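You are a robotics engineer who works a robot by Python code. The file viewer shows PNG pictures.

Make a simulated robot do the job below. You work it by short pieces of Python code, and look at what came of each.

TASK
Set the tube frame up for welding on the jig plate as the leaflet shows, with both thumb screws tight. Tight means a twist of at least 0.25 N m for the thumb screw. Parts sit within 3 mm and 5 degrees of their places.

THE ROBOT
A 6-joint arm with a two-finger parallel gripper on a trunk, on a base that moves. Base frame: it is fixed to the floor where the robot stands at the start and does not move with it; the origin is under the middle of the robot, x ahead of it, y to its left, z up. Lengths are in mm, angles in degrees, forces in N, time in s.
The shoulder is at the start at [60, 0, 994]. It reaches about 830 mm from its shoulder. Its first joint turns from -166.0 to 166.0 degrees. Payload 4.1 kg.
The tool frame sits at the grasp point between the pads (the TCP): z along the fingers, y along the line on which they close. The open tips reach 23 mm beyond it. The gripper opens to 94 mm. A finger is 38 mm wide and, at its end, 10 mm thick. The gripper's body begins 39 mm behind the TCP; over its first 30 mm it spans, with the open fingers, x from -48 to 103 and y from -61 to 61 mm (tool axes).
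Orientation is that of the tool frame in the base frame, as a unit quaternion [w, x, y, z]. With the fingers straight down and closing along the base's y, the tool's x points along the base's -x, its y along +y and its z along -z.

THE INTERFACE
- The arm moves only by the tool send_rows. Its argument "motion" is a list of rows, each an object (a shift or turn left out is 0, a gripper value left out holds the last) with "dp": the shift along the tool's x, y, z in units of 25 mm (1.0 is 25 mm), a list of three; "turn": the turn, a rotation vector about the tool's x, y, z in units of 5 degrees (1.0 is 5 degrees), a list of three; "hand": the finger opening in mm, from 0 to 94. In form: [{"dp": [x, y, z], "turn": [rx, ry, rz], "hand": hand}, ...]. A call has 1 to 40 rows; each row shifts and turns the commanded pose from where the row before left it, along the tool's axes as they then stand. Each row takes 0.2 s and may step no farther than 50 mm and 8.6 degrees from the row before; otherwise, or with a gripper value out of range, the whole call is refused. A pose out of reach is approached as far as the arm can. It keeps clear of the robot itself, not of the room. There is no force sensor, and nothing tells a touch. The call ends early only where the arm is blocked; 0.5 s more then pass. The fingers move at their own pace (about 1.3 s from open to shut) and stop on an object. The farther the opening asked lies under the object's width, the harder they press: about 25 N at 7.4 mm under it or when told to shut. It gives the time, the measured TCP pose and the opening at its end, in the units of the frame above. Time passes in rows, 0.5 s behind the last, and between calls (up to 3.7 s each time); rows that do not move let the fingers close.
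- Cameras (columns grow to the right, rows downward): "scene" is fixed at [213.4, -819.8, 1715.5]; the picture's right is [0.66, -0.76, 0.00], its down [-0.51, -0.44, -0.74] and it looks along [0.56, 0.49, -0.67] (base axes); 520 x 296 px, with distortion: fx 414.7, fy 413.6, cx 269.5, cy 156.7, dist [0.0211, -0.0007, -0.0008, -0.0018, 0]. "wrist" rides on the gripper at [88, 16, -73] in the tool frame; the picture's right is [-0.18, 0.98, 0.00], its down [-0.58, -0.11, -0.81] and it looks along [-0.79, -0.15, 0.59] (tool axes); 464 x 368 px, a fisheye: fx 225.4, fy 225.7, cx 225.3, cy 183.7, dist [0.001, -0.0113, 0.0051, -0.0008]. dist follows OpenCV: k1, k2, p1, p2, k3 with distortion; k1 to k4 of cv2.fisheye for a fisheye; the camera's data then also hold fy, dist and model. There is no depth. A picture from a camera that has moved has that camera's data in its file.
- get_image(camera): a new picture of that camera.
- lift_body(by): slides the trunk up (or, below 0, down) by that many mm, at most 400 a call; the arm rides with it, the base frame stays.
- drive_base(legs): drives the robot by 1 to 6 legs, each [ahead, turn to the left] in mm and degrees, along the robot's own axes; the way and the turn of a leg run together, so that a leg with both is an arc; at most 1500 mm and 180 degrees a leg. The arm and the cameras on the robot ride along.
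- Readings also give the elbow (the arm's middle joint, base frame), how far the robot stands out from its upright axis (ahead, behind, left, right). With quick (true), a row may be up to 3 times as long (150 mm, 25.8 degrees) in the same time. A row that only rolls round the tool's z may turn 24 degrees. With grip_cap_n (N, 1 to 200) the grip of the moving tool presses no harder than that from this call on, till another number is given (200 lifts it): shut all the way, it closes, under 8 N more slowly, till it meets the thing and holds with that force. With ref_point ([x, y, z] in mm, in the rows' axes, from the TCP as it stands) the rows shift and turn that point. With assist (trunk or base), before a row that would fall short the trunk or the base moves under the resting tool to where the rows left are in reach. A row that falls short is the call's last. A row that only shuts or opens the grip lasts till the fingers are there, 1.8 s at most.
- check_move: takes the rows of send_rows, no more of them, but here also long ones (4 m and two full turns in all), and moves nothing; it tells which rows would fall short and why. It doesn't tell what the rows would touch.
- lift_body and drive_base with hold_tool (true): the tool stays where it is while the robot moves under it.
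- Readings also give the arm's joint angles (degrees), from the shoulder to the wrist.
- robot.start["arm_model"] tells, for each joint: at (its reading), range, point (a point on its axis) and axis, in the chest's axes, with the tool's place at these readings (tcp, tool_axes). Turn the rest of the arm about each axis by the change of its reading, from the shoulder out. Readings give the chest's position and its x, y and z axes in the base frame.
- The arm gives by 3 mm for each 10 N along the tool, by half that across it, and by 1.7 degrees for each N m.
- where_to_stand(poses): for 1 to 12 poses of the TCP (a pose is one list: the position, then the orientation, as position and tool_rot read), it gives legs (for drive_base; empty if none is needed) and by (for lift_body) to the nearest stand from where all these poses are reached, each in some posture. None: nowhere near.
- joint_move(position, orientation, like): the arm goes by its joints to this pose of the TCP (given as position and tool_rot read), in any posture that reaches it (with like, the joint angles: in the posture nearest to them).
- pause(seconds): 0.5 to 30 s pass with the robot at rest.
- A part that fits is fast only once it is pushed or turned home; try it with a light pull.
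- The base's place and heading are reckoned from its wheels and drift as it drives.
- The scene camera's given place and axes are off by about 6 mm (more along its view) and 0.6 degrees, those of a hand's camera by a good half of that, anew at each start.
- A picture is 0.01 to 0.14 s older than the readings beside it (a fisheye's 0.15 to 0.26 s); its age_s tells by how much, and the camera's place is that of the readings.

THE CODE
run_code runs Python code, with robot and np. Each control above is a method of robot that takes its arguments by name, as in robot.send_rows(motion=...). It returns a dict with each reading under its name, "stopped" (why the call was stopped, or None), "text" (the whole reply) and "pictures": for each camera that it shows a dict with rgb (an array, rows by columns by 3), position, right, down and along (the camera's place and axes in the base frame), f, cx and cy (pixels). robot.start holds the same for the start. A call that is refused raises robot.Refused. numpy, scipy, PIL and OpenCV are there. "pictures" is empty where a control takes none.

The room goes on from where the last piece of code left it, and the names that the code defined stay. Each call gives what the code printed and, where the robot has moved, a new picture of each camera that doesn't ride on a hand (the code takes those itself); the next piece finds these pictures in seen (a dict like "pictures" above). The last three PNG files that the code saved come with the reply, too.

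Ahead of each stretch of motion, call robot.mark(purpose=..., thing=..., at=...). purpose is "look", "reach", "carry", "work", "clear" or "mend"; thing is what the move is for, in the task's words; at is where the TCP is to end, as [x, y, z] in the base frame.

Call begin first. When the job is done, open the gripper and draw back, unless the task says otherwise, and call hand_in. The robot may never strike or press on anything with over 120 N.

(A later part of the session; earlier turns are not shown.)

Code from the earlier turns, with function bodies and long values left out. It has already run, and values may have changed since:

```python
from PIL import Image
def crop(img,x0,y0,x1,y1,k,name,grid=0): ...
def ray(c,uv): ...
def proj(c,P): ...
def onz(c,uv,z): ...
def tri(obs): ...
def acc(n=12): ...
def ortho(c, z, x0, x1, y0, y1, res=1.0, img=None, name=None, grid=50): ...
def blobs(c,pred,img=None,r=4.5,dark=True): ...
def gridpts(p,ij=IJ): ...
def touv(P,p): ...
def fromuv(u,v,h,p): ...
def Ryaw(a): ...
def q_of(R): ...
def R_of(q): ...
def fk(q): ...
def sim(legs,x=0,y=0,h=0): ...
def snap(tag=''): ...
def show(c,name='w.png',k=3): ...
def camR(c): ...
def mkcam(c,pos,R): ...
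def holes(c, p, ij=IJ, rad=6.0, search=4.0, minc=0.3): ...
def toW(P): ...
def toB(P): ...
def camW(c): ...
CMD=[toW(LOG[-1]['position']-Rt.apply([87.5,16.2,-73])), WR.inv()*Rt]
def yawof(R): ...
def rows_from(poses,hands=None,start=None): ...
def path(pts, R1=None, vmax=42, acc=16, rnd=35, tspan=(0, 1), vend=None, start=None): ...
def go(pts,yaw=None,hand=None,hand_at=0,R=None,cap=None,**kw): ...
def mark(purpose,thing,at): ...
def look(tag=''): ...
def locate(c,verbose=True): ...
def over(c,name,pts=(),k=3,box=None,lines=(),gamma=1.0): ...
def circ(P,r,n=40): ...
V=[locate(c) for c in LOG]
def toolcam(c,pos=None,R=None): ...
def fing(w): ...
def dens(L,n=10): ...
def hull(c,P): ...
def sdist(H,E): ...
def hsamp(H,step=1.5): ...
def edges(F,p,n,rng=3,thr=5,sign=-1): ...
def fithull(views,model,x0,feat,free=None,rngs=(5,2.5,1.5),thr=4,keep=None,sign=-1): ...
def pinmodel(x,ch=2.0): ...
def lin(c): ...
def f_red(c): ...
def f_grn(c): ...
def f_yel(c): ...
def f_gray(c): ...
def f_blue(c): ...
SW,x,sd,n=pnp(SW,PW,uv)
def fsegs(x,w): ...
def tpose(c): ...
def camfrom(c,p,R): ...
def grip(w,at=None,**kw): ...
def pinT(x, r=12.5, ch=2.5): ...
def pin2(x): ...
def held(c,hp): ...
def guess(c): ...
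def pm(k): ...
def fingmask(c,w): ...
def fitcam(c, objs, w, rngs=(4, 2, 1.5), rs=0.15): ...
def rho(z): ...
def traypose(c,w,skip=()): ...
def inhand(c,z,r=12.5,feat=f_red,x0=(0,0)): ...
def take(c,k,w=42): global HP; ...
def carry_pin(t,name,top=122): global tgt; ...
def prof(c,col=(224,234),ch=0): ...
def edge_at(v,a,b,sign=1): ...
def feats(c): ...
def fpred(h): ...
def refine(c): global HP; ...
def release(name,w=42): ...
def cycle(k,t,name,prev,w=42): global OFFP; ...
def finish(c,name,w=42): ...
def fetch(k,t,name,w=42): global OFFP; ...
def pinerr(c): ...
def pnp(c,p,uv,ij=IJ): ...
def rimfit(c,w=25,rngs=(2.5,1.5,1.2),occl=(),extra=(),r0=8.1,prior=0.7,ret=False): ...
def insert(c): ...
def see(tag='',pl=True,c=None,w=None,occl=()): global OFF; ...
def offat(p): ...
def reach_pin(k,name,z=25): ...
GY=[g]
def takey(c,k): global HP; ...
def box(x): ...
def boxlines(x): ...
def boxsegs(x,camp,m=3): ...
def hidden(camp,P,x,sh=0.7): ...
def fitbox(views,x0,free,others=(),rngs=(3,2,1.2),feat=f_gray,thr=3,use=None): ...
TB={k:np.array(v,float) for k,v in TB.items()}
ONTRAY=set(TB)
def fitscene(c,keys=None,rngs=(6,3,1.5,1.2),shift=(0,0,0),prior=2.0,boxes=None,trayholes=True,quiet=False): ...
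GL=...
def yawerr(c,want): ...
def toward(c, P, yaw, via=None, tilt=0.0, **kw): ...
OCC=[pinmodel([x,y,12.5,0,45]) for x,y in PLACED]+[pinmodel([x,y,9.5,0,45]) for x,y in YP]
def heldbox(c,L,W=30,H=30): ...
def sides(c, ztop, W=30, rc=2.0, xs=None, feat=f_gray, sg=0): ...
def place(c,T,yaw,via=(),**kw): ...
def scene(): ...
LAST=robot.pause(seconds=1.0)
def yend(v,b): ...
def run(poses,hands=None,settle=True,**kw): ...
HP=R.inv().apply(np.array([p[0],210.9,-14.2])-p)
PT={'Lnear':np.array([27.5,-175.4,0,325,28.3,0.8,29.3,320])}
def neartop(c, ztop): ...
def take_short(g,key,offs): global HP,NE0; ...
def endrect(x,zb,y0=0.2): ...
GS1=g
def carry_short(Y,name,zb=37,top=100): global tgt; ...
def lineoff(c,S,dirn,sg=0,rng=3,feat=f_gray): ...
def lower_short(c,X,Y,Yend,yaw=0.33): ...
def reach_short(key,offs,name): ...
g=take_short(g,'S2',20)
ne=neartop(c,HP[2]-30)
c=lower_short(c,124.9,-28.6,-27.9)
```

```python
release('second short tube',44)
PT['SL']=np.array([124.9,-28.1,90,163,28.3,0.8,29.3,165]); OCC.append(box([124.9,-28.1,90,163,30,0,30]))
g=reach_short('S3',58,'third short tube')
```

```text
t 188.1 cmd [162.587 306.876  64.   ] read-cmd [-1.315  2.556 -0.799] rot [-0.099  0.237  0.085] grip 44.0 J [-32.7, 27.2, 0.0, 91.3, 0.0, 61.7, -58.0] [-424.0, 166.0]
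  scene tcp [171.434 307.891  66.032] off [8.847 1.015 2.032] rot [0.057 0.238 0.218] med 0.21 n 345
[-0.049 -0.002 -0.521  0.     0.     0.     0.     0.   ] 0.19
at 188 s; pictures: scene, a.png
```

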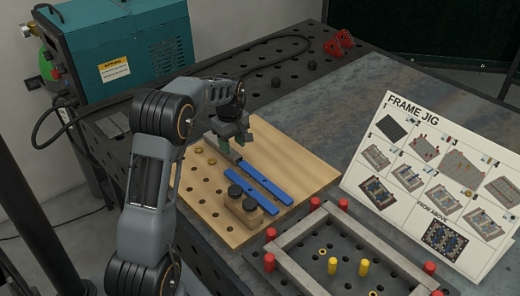

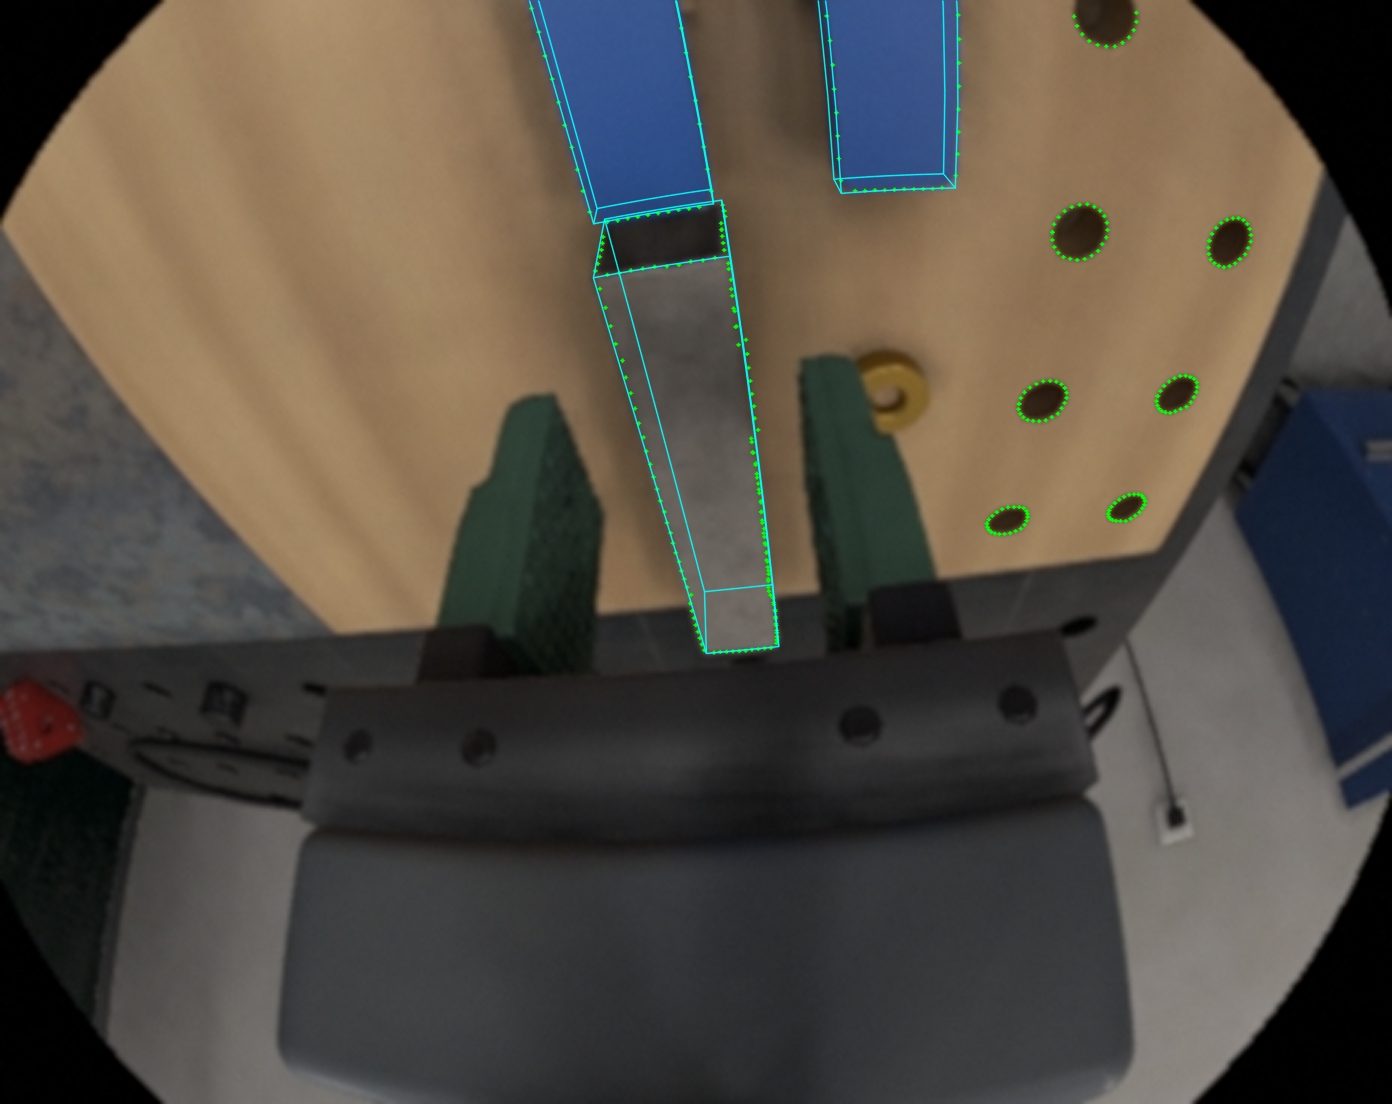

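```python
g=take_short(g,'S3',58); GS3=g
c=carry_short(-175,'middle short tube',zb=60,top=108)
ne=neartop(c,HP[2]-30); print('near end',ne, LAST['grip_width'])
over(c,'b.png',c['e'],k=3)
Image.fromarray(np.hstack([over(toolcam(v),None,k=6,box=(160,90,290,230),gamma=0.7,lines=[endrect(HP[0]+81.5,HP[2])]) for v in (g,c)])).save('c.png')
sc=scene(); h=held(c,HP); b=np.array([h[0],h[1],90,163,28.3,h[2]+0.8,h[2]+29.3,165]); over(sc,'a.png',k=9,box=(280,190,420,296),lines=boxlines(b));
```

```text
t 189.3 cmd [163.94  306.36   14.468] read-cmd [-1.437  2.943  0.033] rot [-0.098  0.237  0.439] grip 44.0 J [-32.6, 31.3, 0.0, 93.8, 0.1, 55.0, -58.0] [-424.0, 166.0]
  scene tcp [173.331 307.944  16.737] off [9.391 1.584 2.269] rot [0.074 0.122 0.247] med 0.17 n 218
t 190.5 cmd [163.94  306.36   14.468] read-cmd [-1.239  2.971 -0.267] rot [-0.011  0.162  0.439] grip 29.7 J [-32.6, 31.4, 0.0, 93.8, 0.0, 55.0, -58.0] [-424.0, 166.0]
  scene tcp [173.436 308.177  15.831] off [9.496 1.817 1.363] rot [0.057 0.103 0.221] med 0.13 n 190
[-57.168   0.2    30.087] near end by model 24.83170192553193 seen 25.737134015948715
t 194.7 cmd [  61.157 -175.975   89.087] read-cmd [ 3.221  1.66  -0.387] rot [-0.034  0.457  0.351] grip 29.7 J [35.0, 7.8, 0.0, 114.0, -0.4, 58.5, -35.6] [-424.0, 166.0]
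middle short tube hover  rim tcp [  68.405 -174.887   91.609] off [7.248 1.088 2.521] rot [-0.17   0.402  0.255] bias 0.24 med 0.11 n 193
[ 0.305  0.876 61.118] [-0.17   0.402  0.325]
near end 25.806774066181212 29.7
at 195 s; pictures: scene, b.png, c.png, a.png
```

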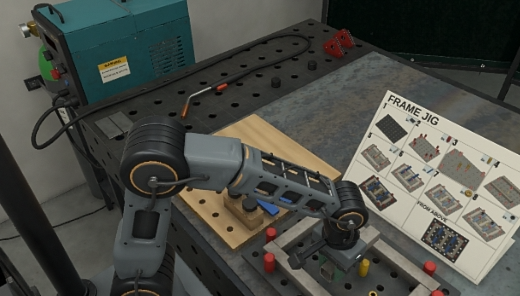

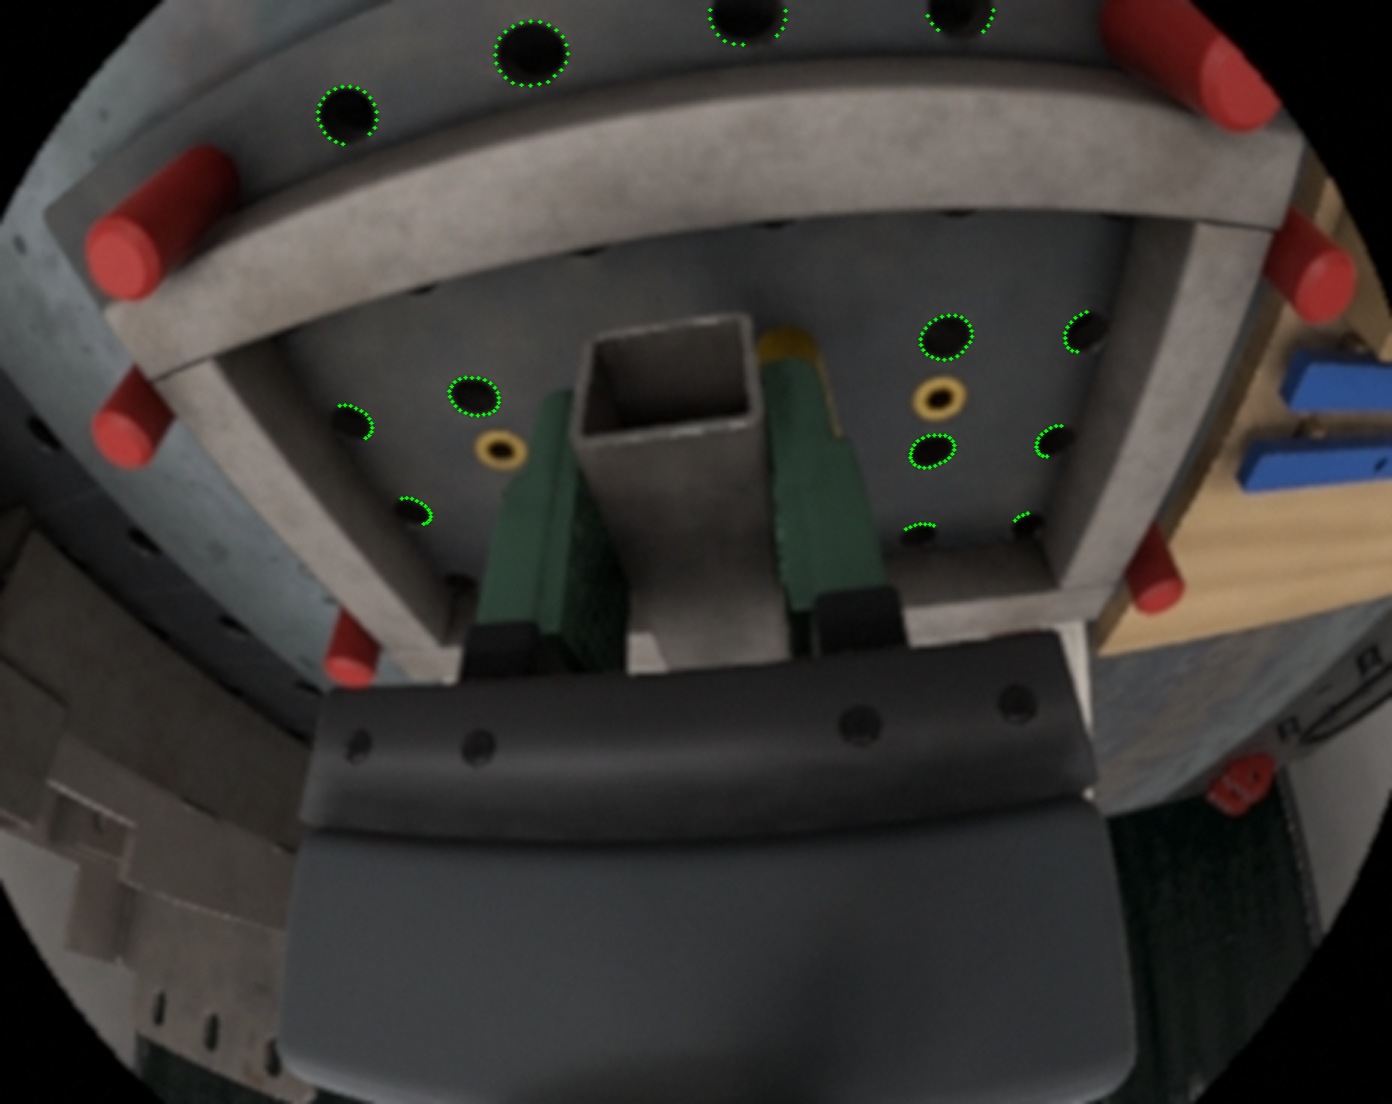

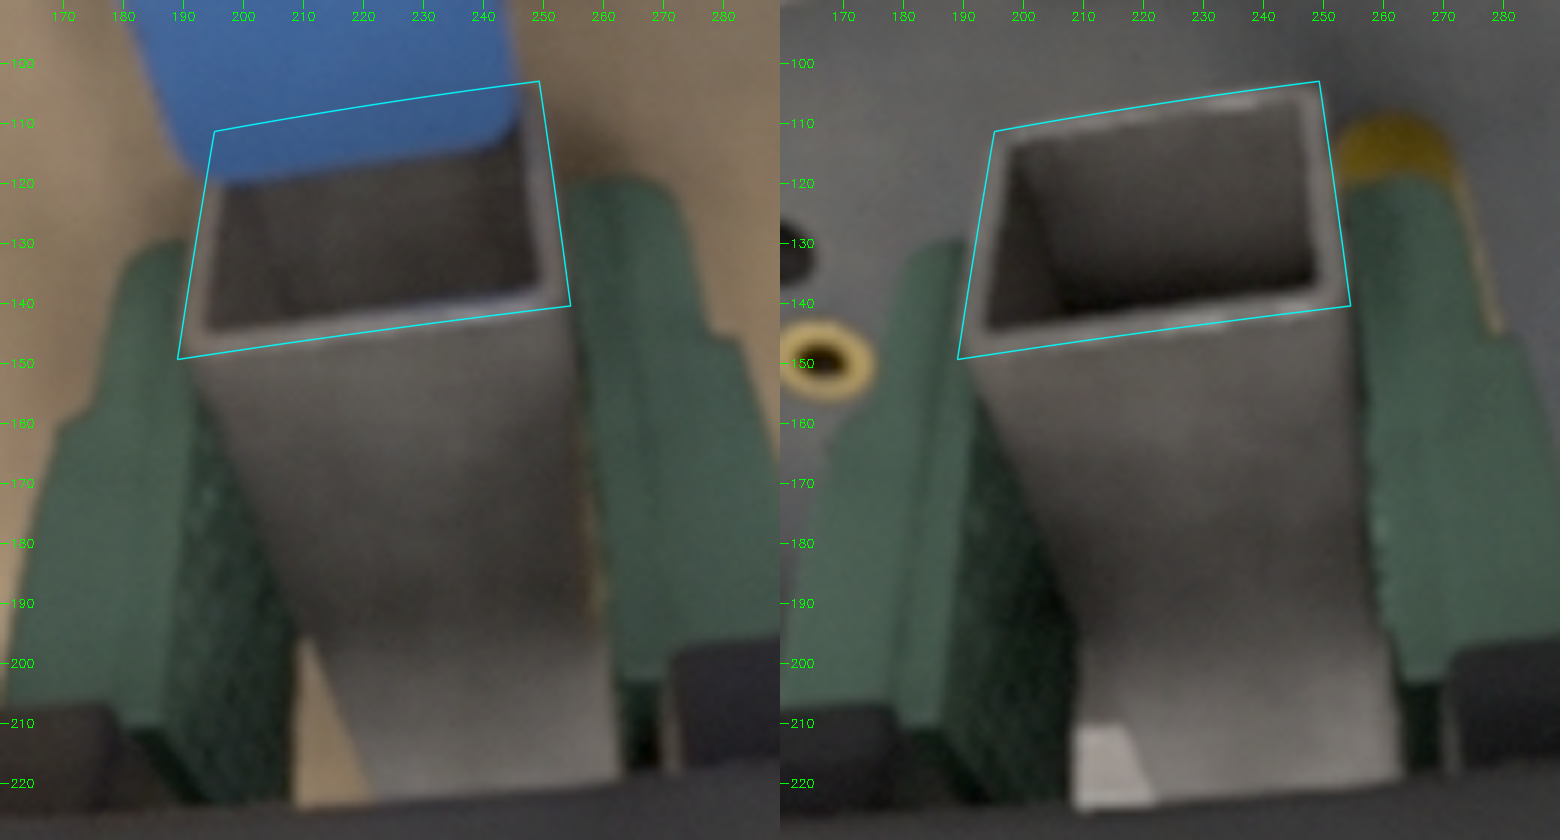

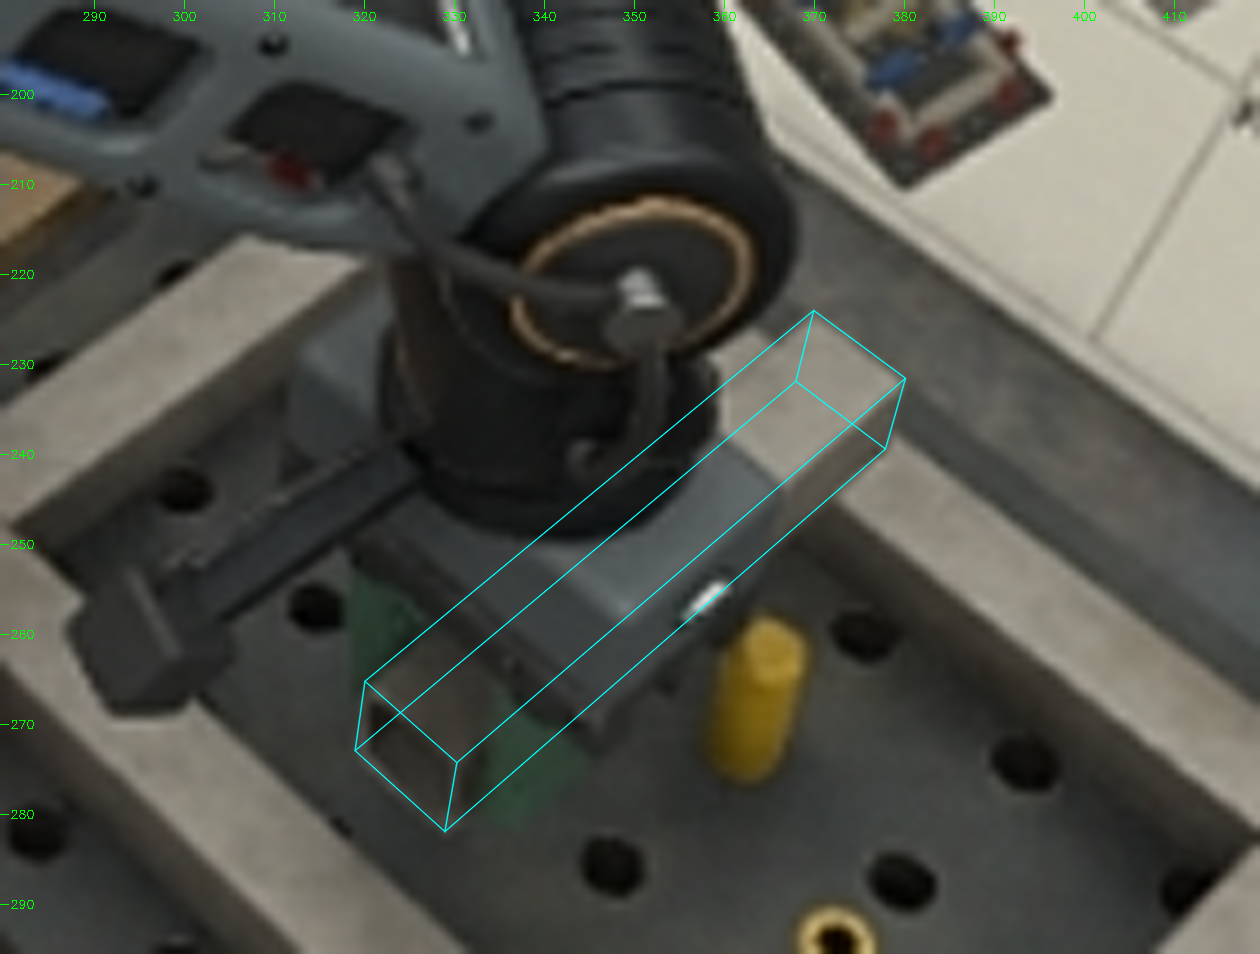

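```python
HP=np.array([-57.3,-0.13,30.1])
place(c,(125.0,-175,49),0.33,vmax=8,acc=5,vend=4)
c=see('S3 over pins',occl=OCC+[heldbox(c,163)-[0,0,12]]); e=held(c,HP); print(e,yawerr(c,0.33))
assert abs(e[1]+175)<2 and abs(e[0]-125)<2.5
place(c,(125.0,-175,e[2]-15),0.33,via=[(125,-175,e[2]-1.5)],vmax=5,acc=2,vend=4,rnd=1,tspan=(0,0.3))
c=see('S3 low',occl=OCC+[heldbox(c,163)-[0,0,15]]); e=held(c,HP); print(e,yawerr(c,0.33))
over(c,'a.png',c['e'],k=3,gamma=0.8,lines=[dens(np.array([(42.5,-200,30),(42.5,-150,30)]))]);
```

```text
t 195.8 cmd [  60.452 -176.288   76.579] read-cmd [ 0.785  1.324 -0.778] rot [ 0.008 -0.114  0.104] grip 29.7 J [35.3, 8.5, 0.0, 115.5, 0.0, 55.9, -35.6] [-424.0, 166.0]
S3 over pins  rim tcp [  67.691 -174.776   77.642] off [7.239 1.512 1.063] rot [-0.126  0.035  0.112] bias 0.24 med 0.1 n 201
[ 124.972 -174.785   47.506] [-0.126  0.035 -0.143]
t 197.1 cmd [  60.461 -176.712   61.544] read-cmd [ 1.411  0.121 -0.643] rot [ 0.     0.    -0.039] grip 29.7 J [35.3, 10.1, 0.0, 116.5, 0.0, 53.4, -35.7] [-424.0, 166.0]
S3 low  rim tcp [  67.425 -175.37    64.073] off [6.964 1.341 2.53 ] rot [-0.085 -0.024  0.063] bias 0.25 med 0.14 n 202
[ 124.738 -175.264   33.998] [-0.085 -0.024 -0.049]
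at 197 s; pictures: scene, a.png
```

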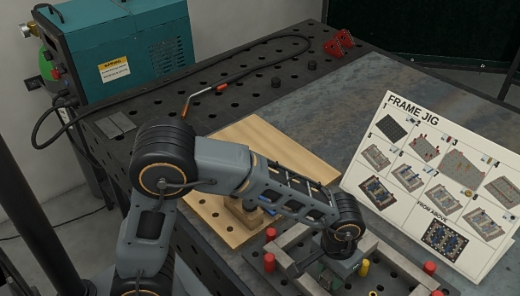

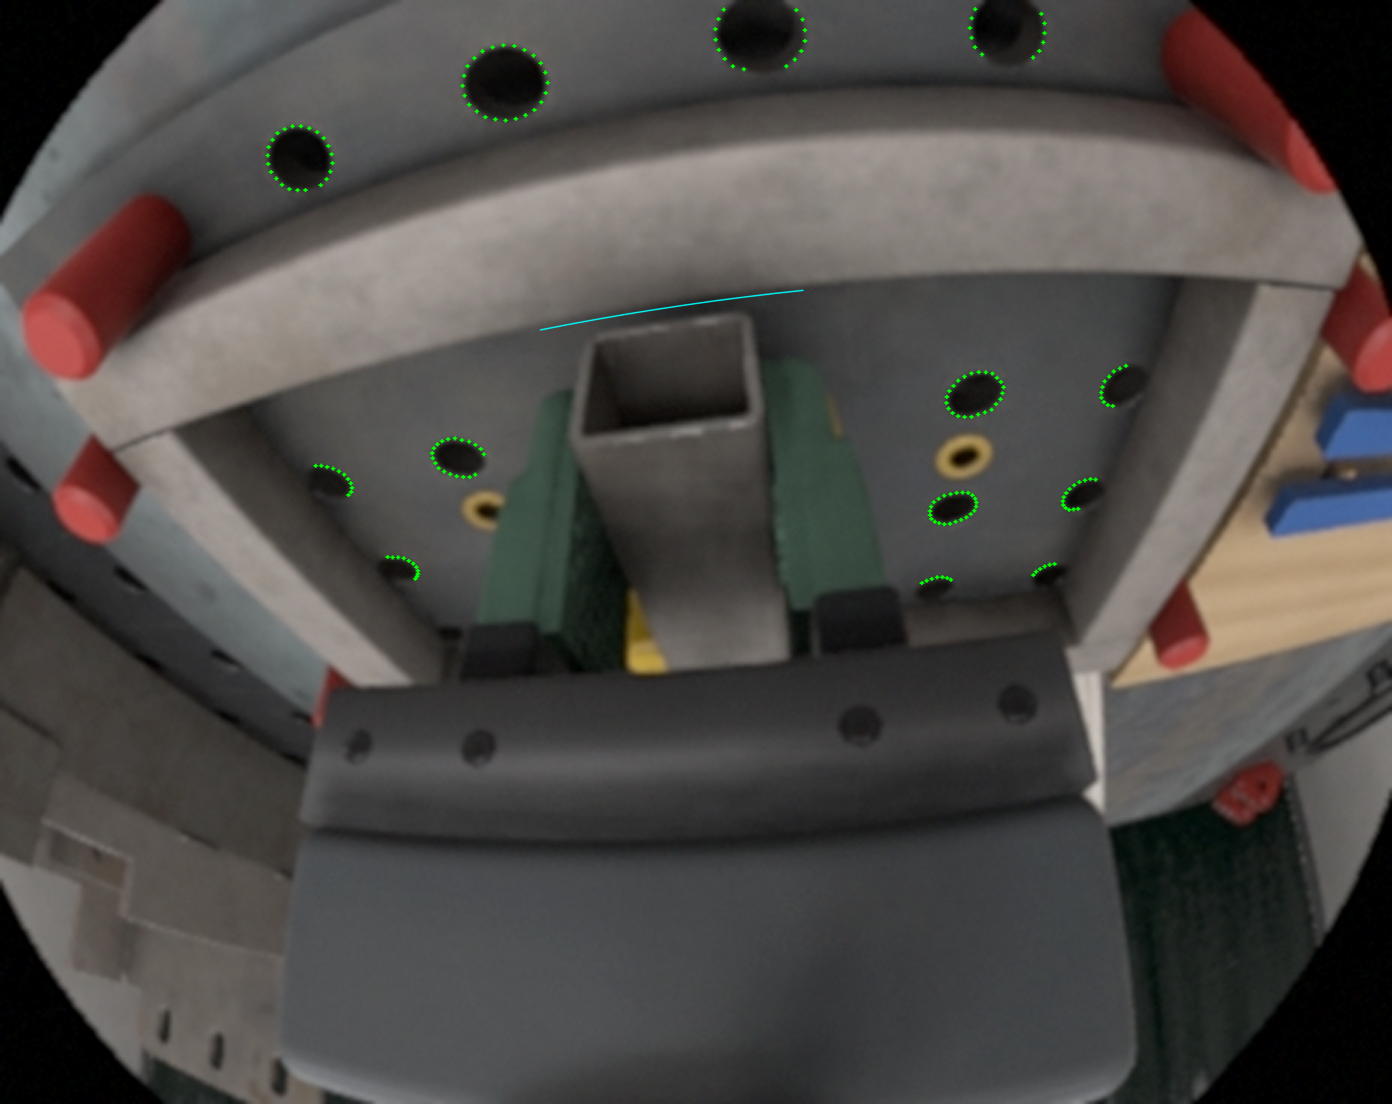

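```python
c=lower_short(c,124.95,-175.1,-175.1)
over(c,'a.png',k=3,gamma=0.8)
sc=scene(); over(sc,'b.png',k=7,box=(250,185,450,296));
```

```text
t 199.2 cmd [  60.674 -176.597   26.346] read-cmd [1.37  1.647 1.555] rot [0.114 0.008 0.369] grip 29.7 J [35.2, 13.5, 0.0, 118.4, 0.0, 48.2, -36.0] [-424.0, 166.0]
set  rim tcp [  68.341 -174.906   29.886] off [7.668 1.691 3.54 ] rot [-0.122  0.105  0.407] bias 0.22 med 0.15 n 201
[ 125.584 -174.426   -0.319] [-0.122  0.105  0.344]
at 199 s; pictures: scene, a.png, b.png
```

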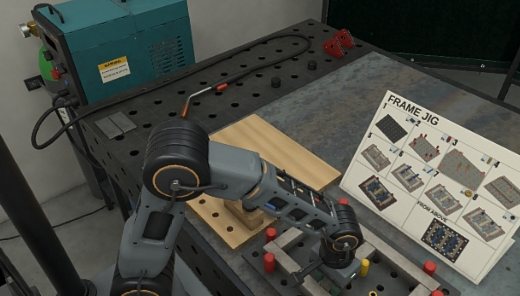

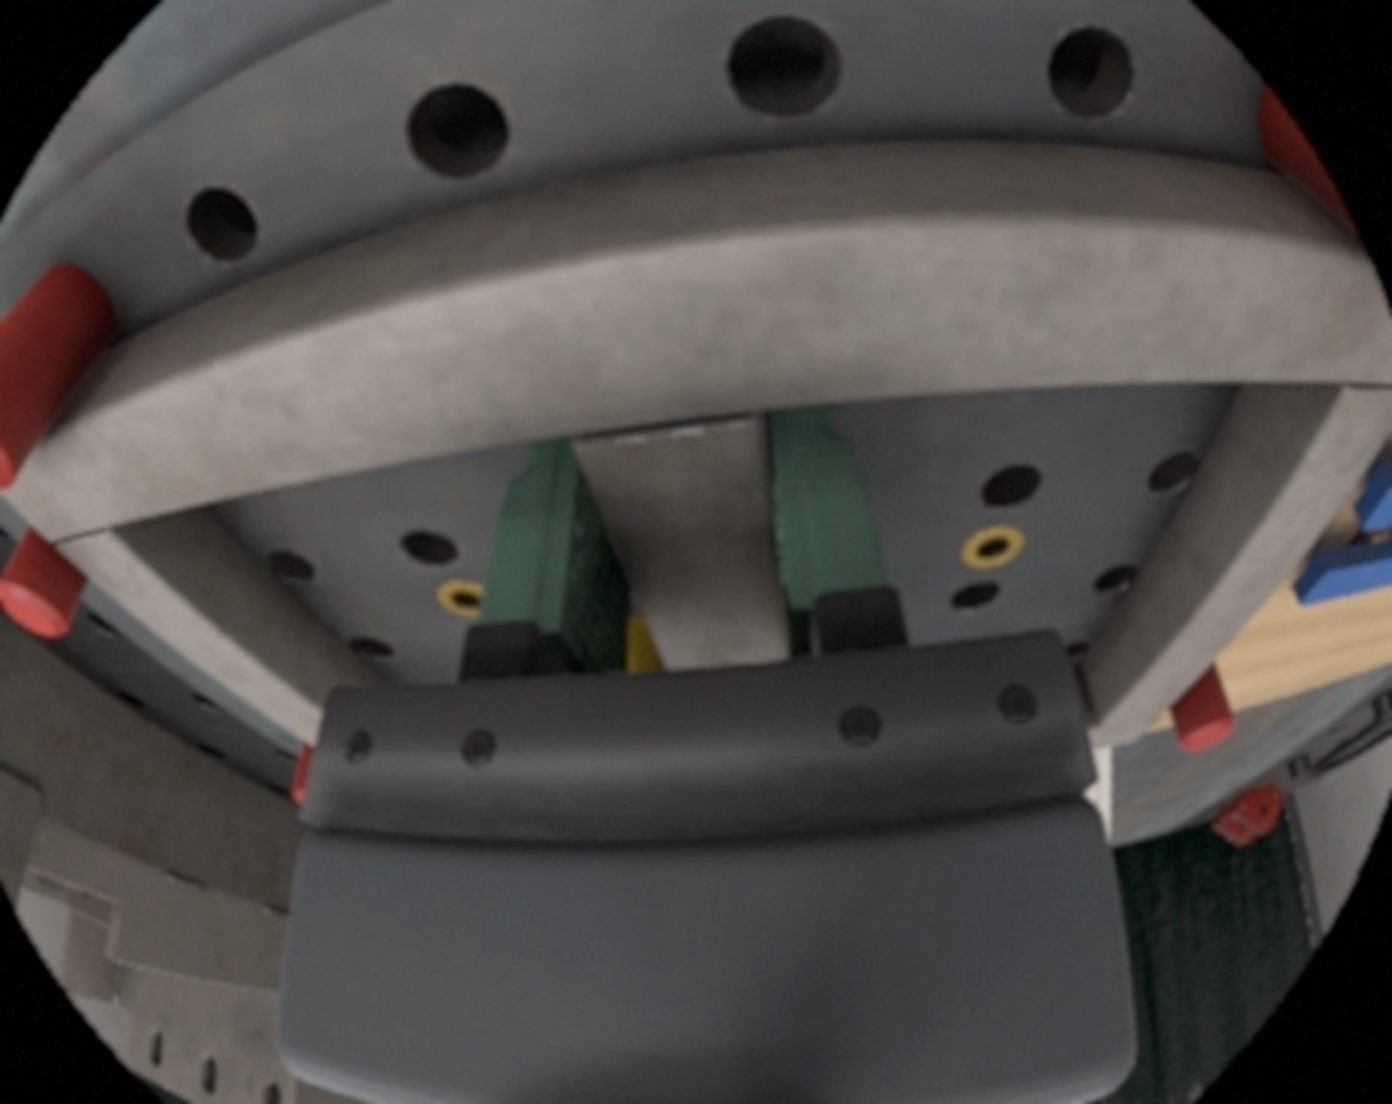

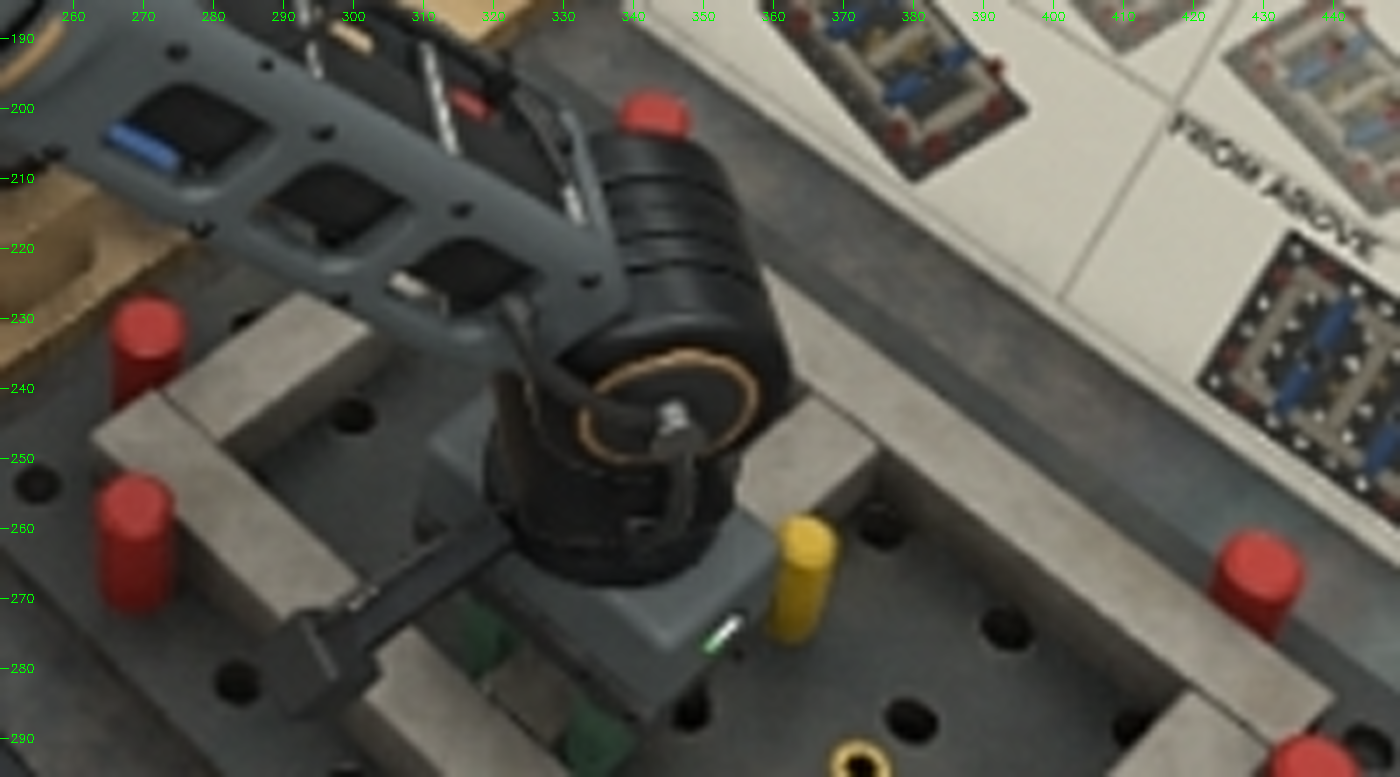

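```python
PT['SM']=np.array([125.3,-174.8,90,163,28.3,0.8,29.3,165]); OCC.append(box([125.3,-174.8,90,163,30,0,30]))
tc=toolcam(c)
def ontool(uv,z): d=ray(tc,uv); return tc['position']+d*((z-tc['position'][2])/d[:,2])[:,None]
print('rail',ontool([(109,229),(230,222),(353,210)],-39))
def onx(uv,x): d=ray(tc,uv); return tc['position']+d*((x-tc['position'][0])/d[:,0])[:,None]
print('housing',onx([(100,275),(230,282),(365,262),(92,350),(377,350)],21))
GS=GL+[GS1,GS3]+GY; print([v['tag'] for v in GS])
hv=[v for v in V if v['tag'] in('eighth red pin hover','second short tube hover','S2 low','seventh red pin hover')]
def vis(v,P,w=None):
    q=proj(v,P)[0]
    if v['model']!='fisheye': return True
    if not(8<q[0]<456 and 8<q[1]<360 and np.hypot(q[0]-225,q[1]-184)<232): return False
    return not fingmask(v,v['read']['grip_width'])[int(q[1]),int(q[0])]
for k,vs in (('B2',[V[1],V[30],GL[3],GL[2],GS1,hv[2],hv[3]]),('B1',[V[1],V[0],GL[3],GS1,hv[2]])):
    P=np.array([TB[k][0],167.9,6.2]); vs=[v for v in vs if vis(v,P)]
    x,e,Es=fithull(vs,lambda x:circ((x[0],x[1],x[3]),x[2]),[P[0],P[1],5,6.2],lambda c:-f_gray(c),rngs=(2,1.5),thr=2); print(k,[v['tag'] for v in vs],x,e)
for P in ((125,-100,0),(125,-250,0)):
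    vs=[v for v in V[30:] if vis(v,P) and np.linalg.norm(v['position']-P)<190 and v['tag'] not in('Lnear low','Lnear set')][:12]
    x,e,Es=fithull(vs,lambda x:circ((x[0],x[1],x[3]),x[2]),[P[0],P[1],4.3,0],lambda c:-f_gray(c),rngs=(2,1.5),thr=4); print('insert hole',len(vs),x,e)
    x,e,Es=fithull(vs,lambda x:circ((x[0],x[1],x[3]),x[2]),[P[0],P[1],9,0],f_gray,rngs=(2,1.5),thr=4); print('insert rim',x,e)
Image.fromarray(np.hstack([ortho(GS1,-2,90,200,50,280,0.25),])).save('a.png')
ortho(GL[3],-2,20,210,50,290,0.2,name='b.png',grid=10); ortho(V[1],56,20,110,60,200,0.15,name='c.png',grid=10);
```

```text
rail [[ 25.59  -45.844 -39.   ]
 [ 26.039   4.027 -39.   ]
 [ 24.155  47.339 -39.   ]]
housing [[ 21.    -49.502 -57.594]
 [ 21.      3.021 -58.211]
 [ 21.     48.186 -57.36 ]
 [ 21.    -48.892 -89.006]
 [ 21.     48.012 -87.565]]
['Lnear above', 'Lnear at', 'S1 above', 'S2 above', 'S3 above', 'S1 grip', 'S3 grip', 'gripped', 'gripped']
B2 ['A', 'S1 above', 'S1 grip', 'second short tube hover', 'S2 low'] [172.989 167.731   5.75    6.176] 0.19122998497829335
B1 ['A', 'drive2', 'S1 grip', 'second short tube hover'] [121.075 167.671   5.572   6.224] 0.09878125982580105
insert hole 10 [124.99  -99.911   5.241   0.463] 0.05101374307882311
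insert rim [124.954 -99.911   8.81    0.38 ] 0.10549579335173154
insert hole 7 [ 125.042 -249.909    5.256    0.501] 0.07057696976715772
insert rim [ 124.934 -249.882    8.799    0.469] 0.08481047816892164
at 199 s; pictures: a.png, b.png, c.png
```

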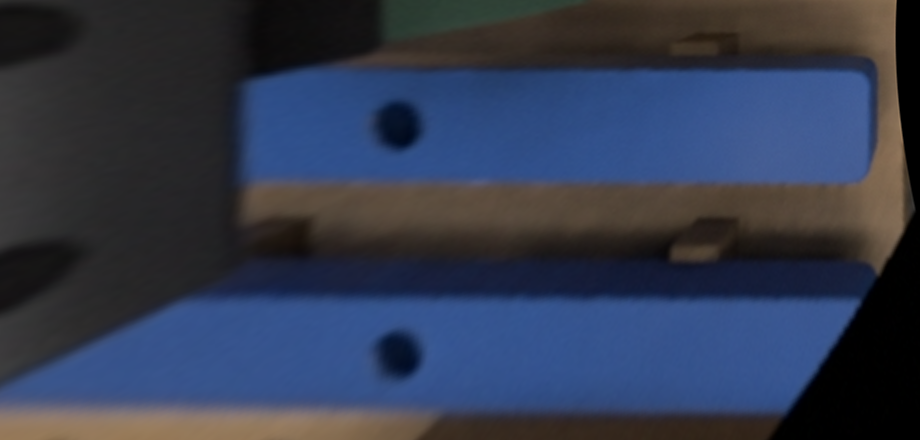

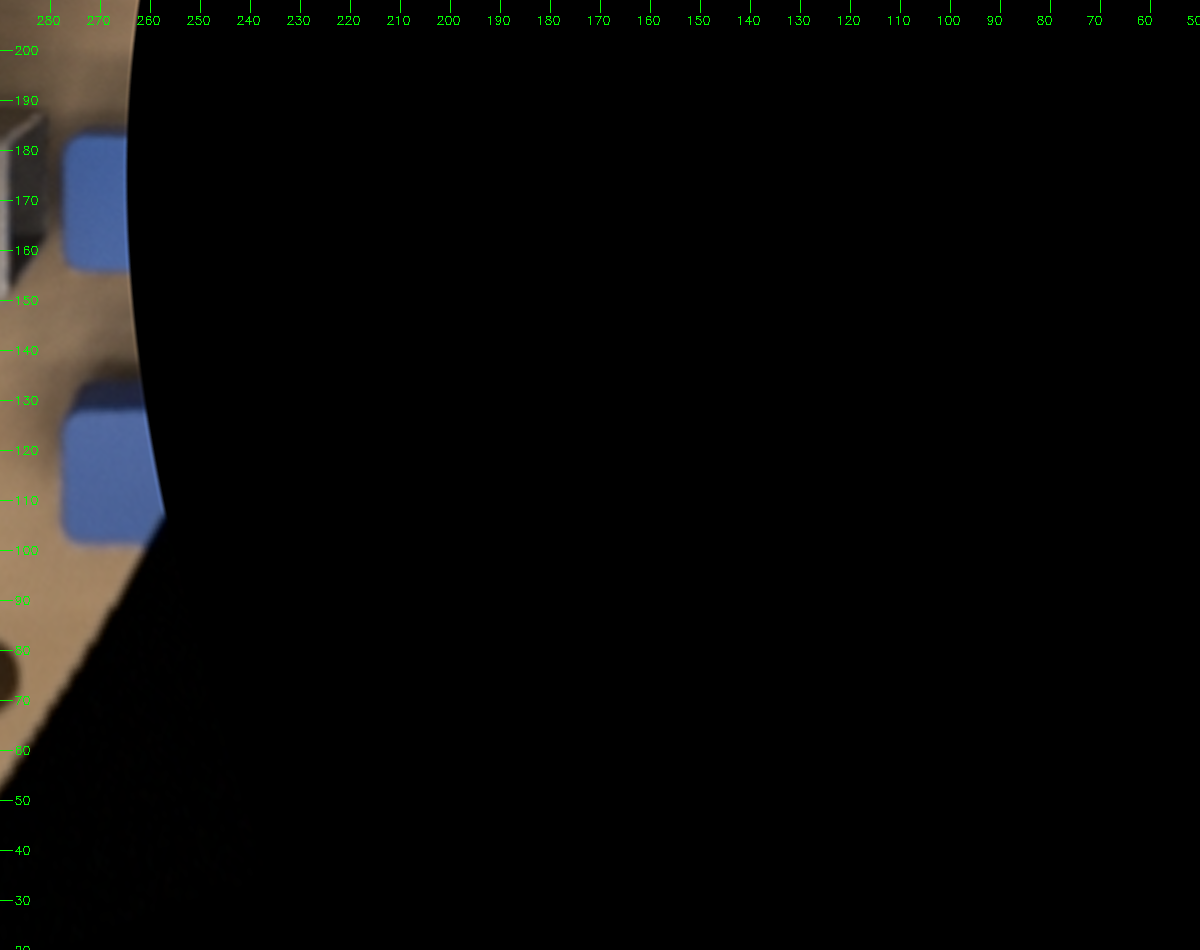

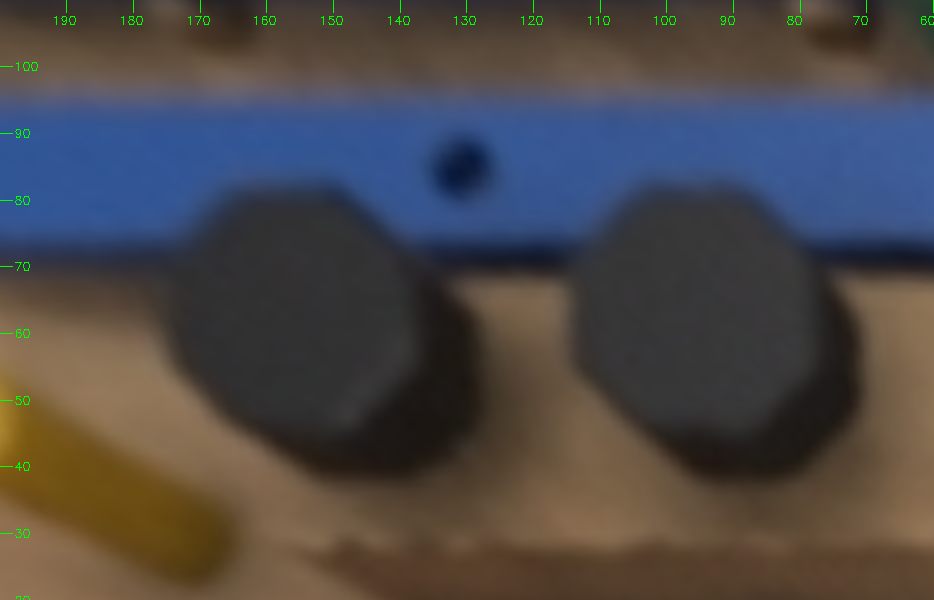

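```python
def knob(x,ch=1.0):
    X,Y,a,rot,z0,z1=x[:6]; t=np.radians(rot+22.5+45*np.arange(8)); k=1/np.cos(np.pi/8)
    return np.concatenate([np.c_[X+r_*k*np.cos(t),Y+r_*k*np.sin(t),0*t+z] for z,r_ in((z0,a-ch),(z0+ch,a),(z1-ch,a),(z1,a-ch))])
def knoblines(x): P=knob(x,0); return [np.r_[P[k:k+8],P[k:k+1]] for k in(0,24)]
KN=[]; f_dark=lambda c:-(c['rgb'].astype(float).max(2))
cand=[SW,V[0],V[1],V[2],V[5],V[6],V[34],V[35],V[36]]+hv[2:]+[GL[2]]+GY
for Y in(95.5,155.5):
    best=None; vs=[v for v in cand if vis(v,(63,Y,50))]
    for r0 in(0,15,30):
        x,e,Es=fithull(vs,knob,[63,Y,18.5,r0,42,56],f_dark,rngs=(3,2,1.5),thr=5)
        if best is None or e<best[1]: best=(x,e)
    print(len(vs),best); KN.append(best[0])
ims=[over(v,None,k=5,box=b_,gamma=0.7,lines=[l for x in KN for l in knoblines(x)]) for v,b_ in((V[34],(330,100,464,200)),(GY[1],(0,160,134,260)))]
ims2=[over(v,None,k=5,box=b_,gamma=0.7,lines=[l for x in KN for l in knoblines(x)]) for v,b_ in((V[2],(190,100,324,200)),(V[1],(300,40,434,140)))]
Image.fromarray(np.vstack([np.hstack(ims),np.hstack(ims2)])).save('a.png')
def wash(x): return np.r_[circ((x[0],x[1],x[3]),x[2]),circ((x[0],x[1],x[4]),x[2])]
WA=[]
for Y in(333,403):
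    vs=[v for v in [GL[0],GL[3],GL[4]]+GY if vis(v,(120,Y,-10))]
    P0=onz(GL[3],[(363.5,102)] if Y<350 else [(347.5,158)],-7)[0]; print(P0)
    x,e,Es=fithull(vs,wash,[P0[0],P0[1],13,-14,-6],f_yel,rngs=(3,2,1.5),thr=3); print(len(vs),x,e); WA.append(x)
ims=[over(v,None,k=7,box=b_,gamma=0.8,lines=[circ((x[0],x[1],z),r_) for x in WA for z,r_ in((x[3],x[2]),(x[4],x[2]),(x[4],5.5))]) for v,b_ in((GL[3],(320,75,400,175)),(GY[0],(275,125,400,225)))]
Image.fromarray(np.hstack(ims)).save('b.png')
```

```text
12 (array([62.673, 95.569, 18.391, -0.596, 42.348, 58.438]), 0.29047130992594294)
9 (array([ 63.091, 155.903,  18.216,  43.814,  42.22 ,  58.284]), 0.2764288739505305)
[118.158 347.129  -7.   ]
4 [118.744 347.     12.644 -14.636  -4.478] 0.1782446725168793
[118.365 417.301  -7.   ]
4 [118.752 417.497  13.195 -13.997  -4.761] 0.1857280749273255
at 199 s; pictures: a.png, b.png
```

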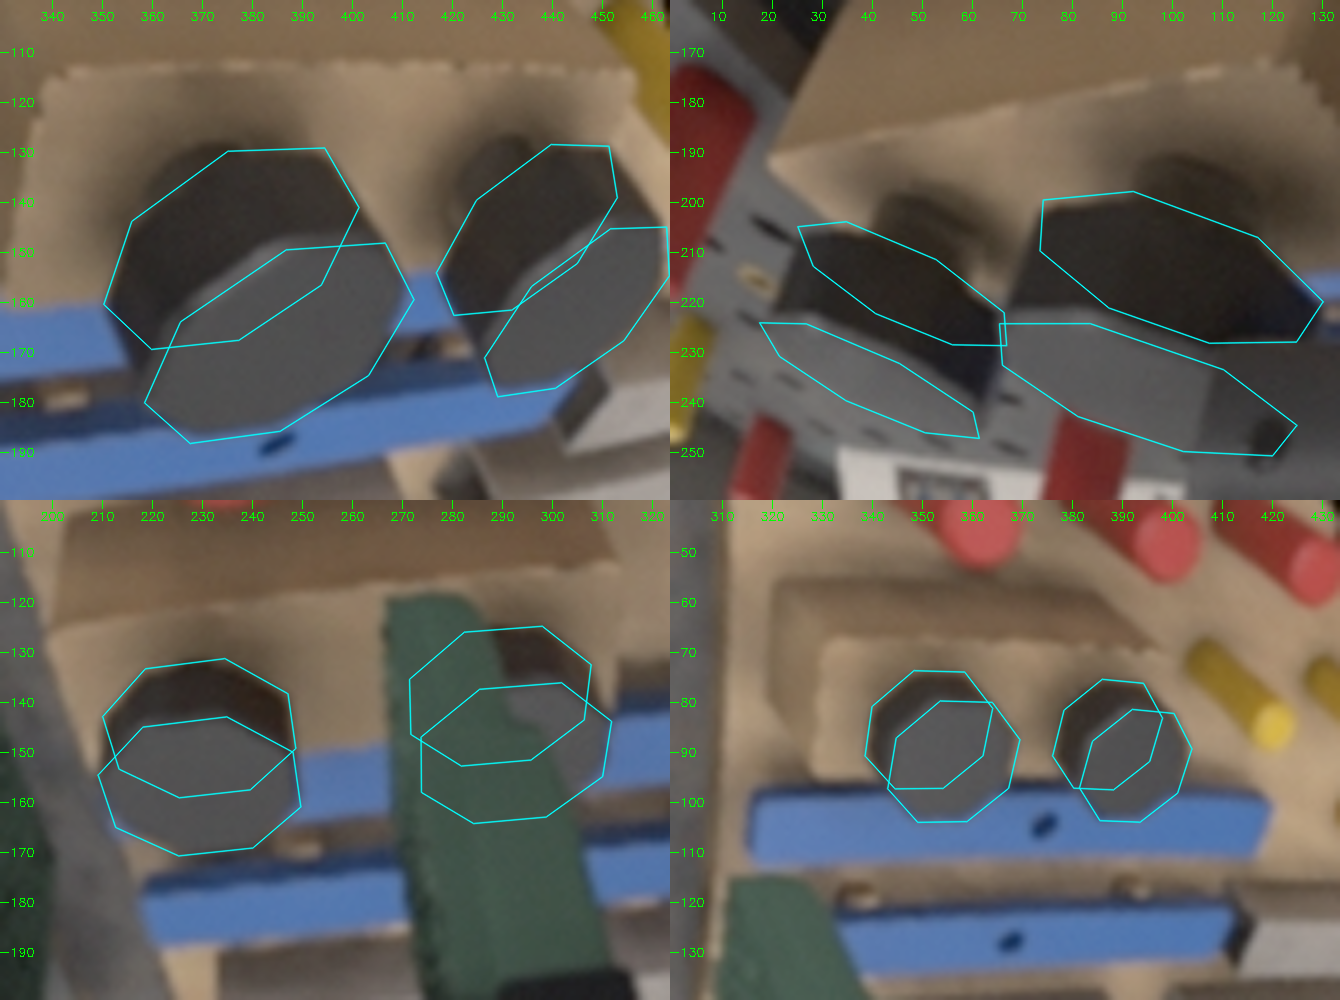

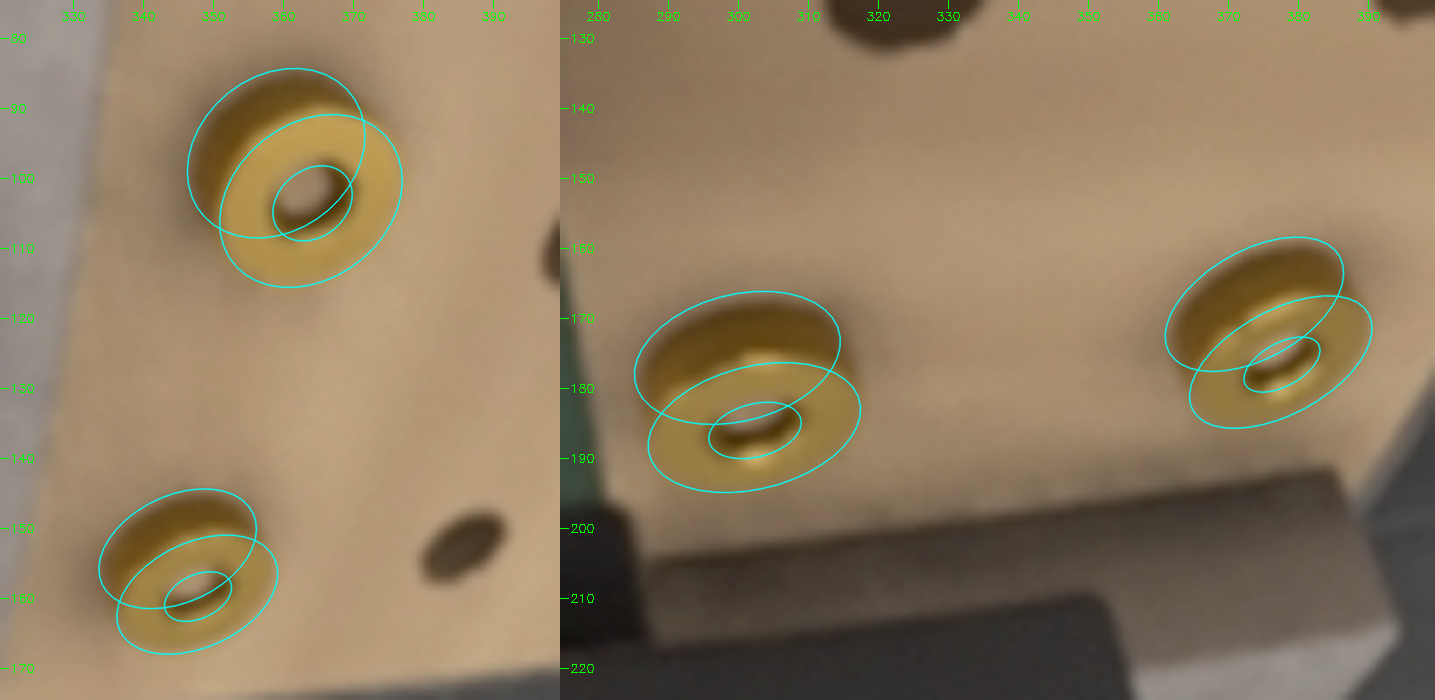

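```python
release('middle short tube',41)
for k in('B1','B2'): TB[k][1]=167.7; TB[k][3]=214; TB[k][4]=25.1
TB['B1'][0]=121.05; TB['B2'][0]=172.95
def strap_hole(v,P,r=5.65,free=(0,1)):
    x,e,Es=fithull([v],lambda x:circ((x[0],x[1],x[3]),x[2]),[P[0],P[1],r,P[2]],lambda c:-f_gray(c),free=list(free),rngs=(4,2,1.5),thr=1.0); return x,round(e,2),len(Es[0])
def reach_strap(key,offs,name,z=19):
    b=TB[key]; P=np.array([b[0],b[1]+offs,z]); mark('reach',name,P); OT=np.array([9.3,0.5,2])
    a=CMD[0].copy(); a[2]=104
    go([a,np.array([P[0],P[1],104])-OT,np.array([P[0],P[1],55])-OT],yaw=90.3,vmax=46,acc=17,vend=10,rnd=22,tspan=(0.25,0.85))
    c=see(key+' above',pl=False); g=fitscene(camfrom(c,np.array([P[0],P[1],55]),Ryaw(90.3)),rngs=(6,3,1.5,1.2)); GL.append(g)
    print(strap_hole(g,(b[0],b[1],6.2),free=(0,1,2)))
    over(g,'a.png',g['e'],lines=[l for k in ONTRAY for l in boxlines(TB[k])],k=3); return g,P
g,P=reach_strap('B2',12,'first strap',18)
```

```text
t 204.3 cmd [163.65 179.2   53.  ] read-cmd [ 0.797  2.003 -0.899] rot [0.162 0.012 0.247] grip 40.7 J [-18.1, 19.1, 0.0, 105.4, 0.2, 55.4, -72.8] [-424.0, 166.0]
  scene tcp [173.136 180.27   54.01 ] off [9.486 1.07  1.01 ] rot [0.172 0.236 0.346] med 0.16 n 227
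(array([172.806, 167.904,   5.644,   6.2  ]), 0.13, 34)
at 204 s; pictures: scene, a.png
```

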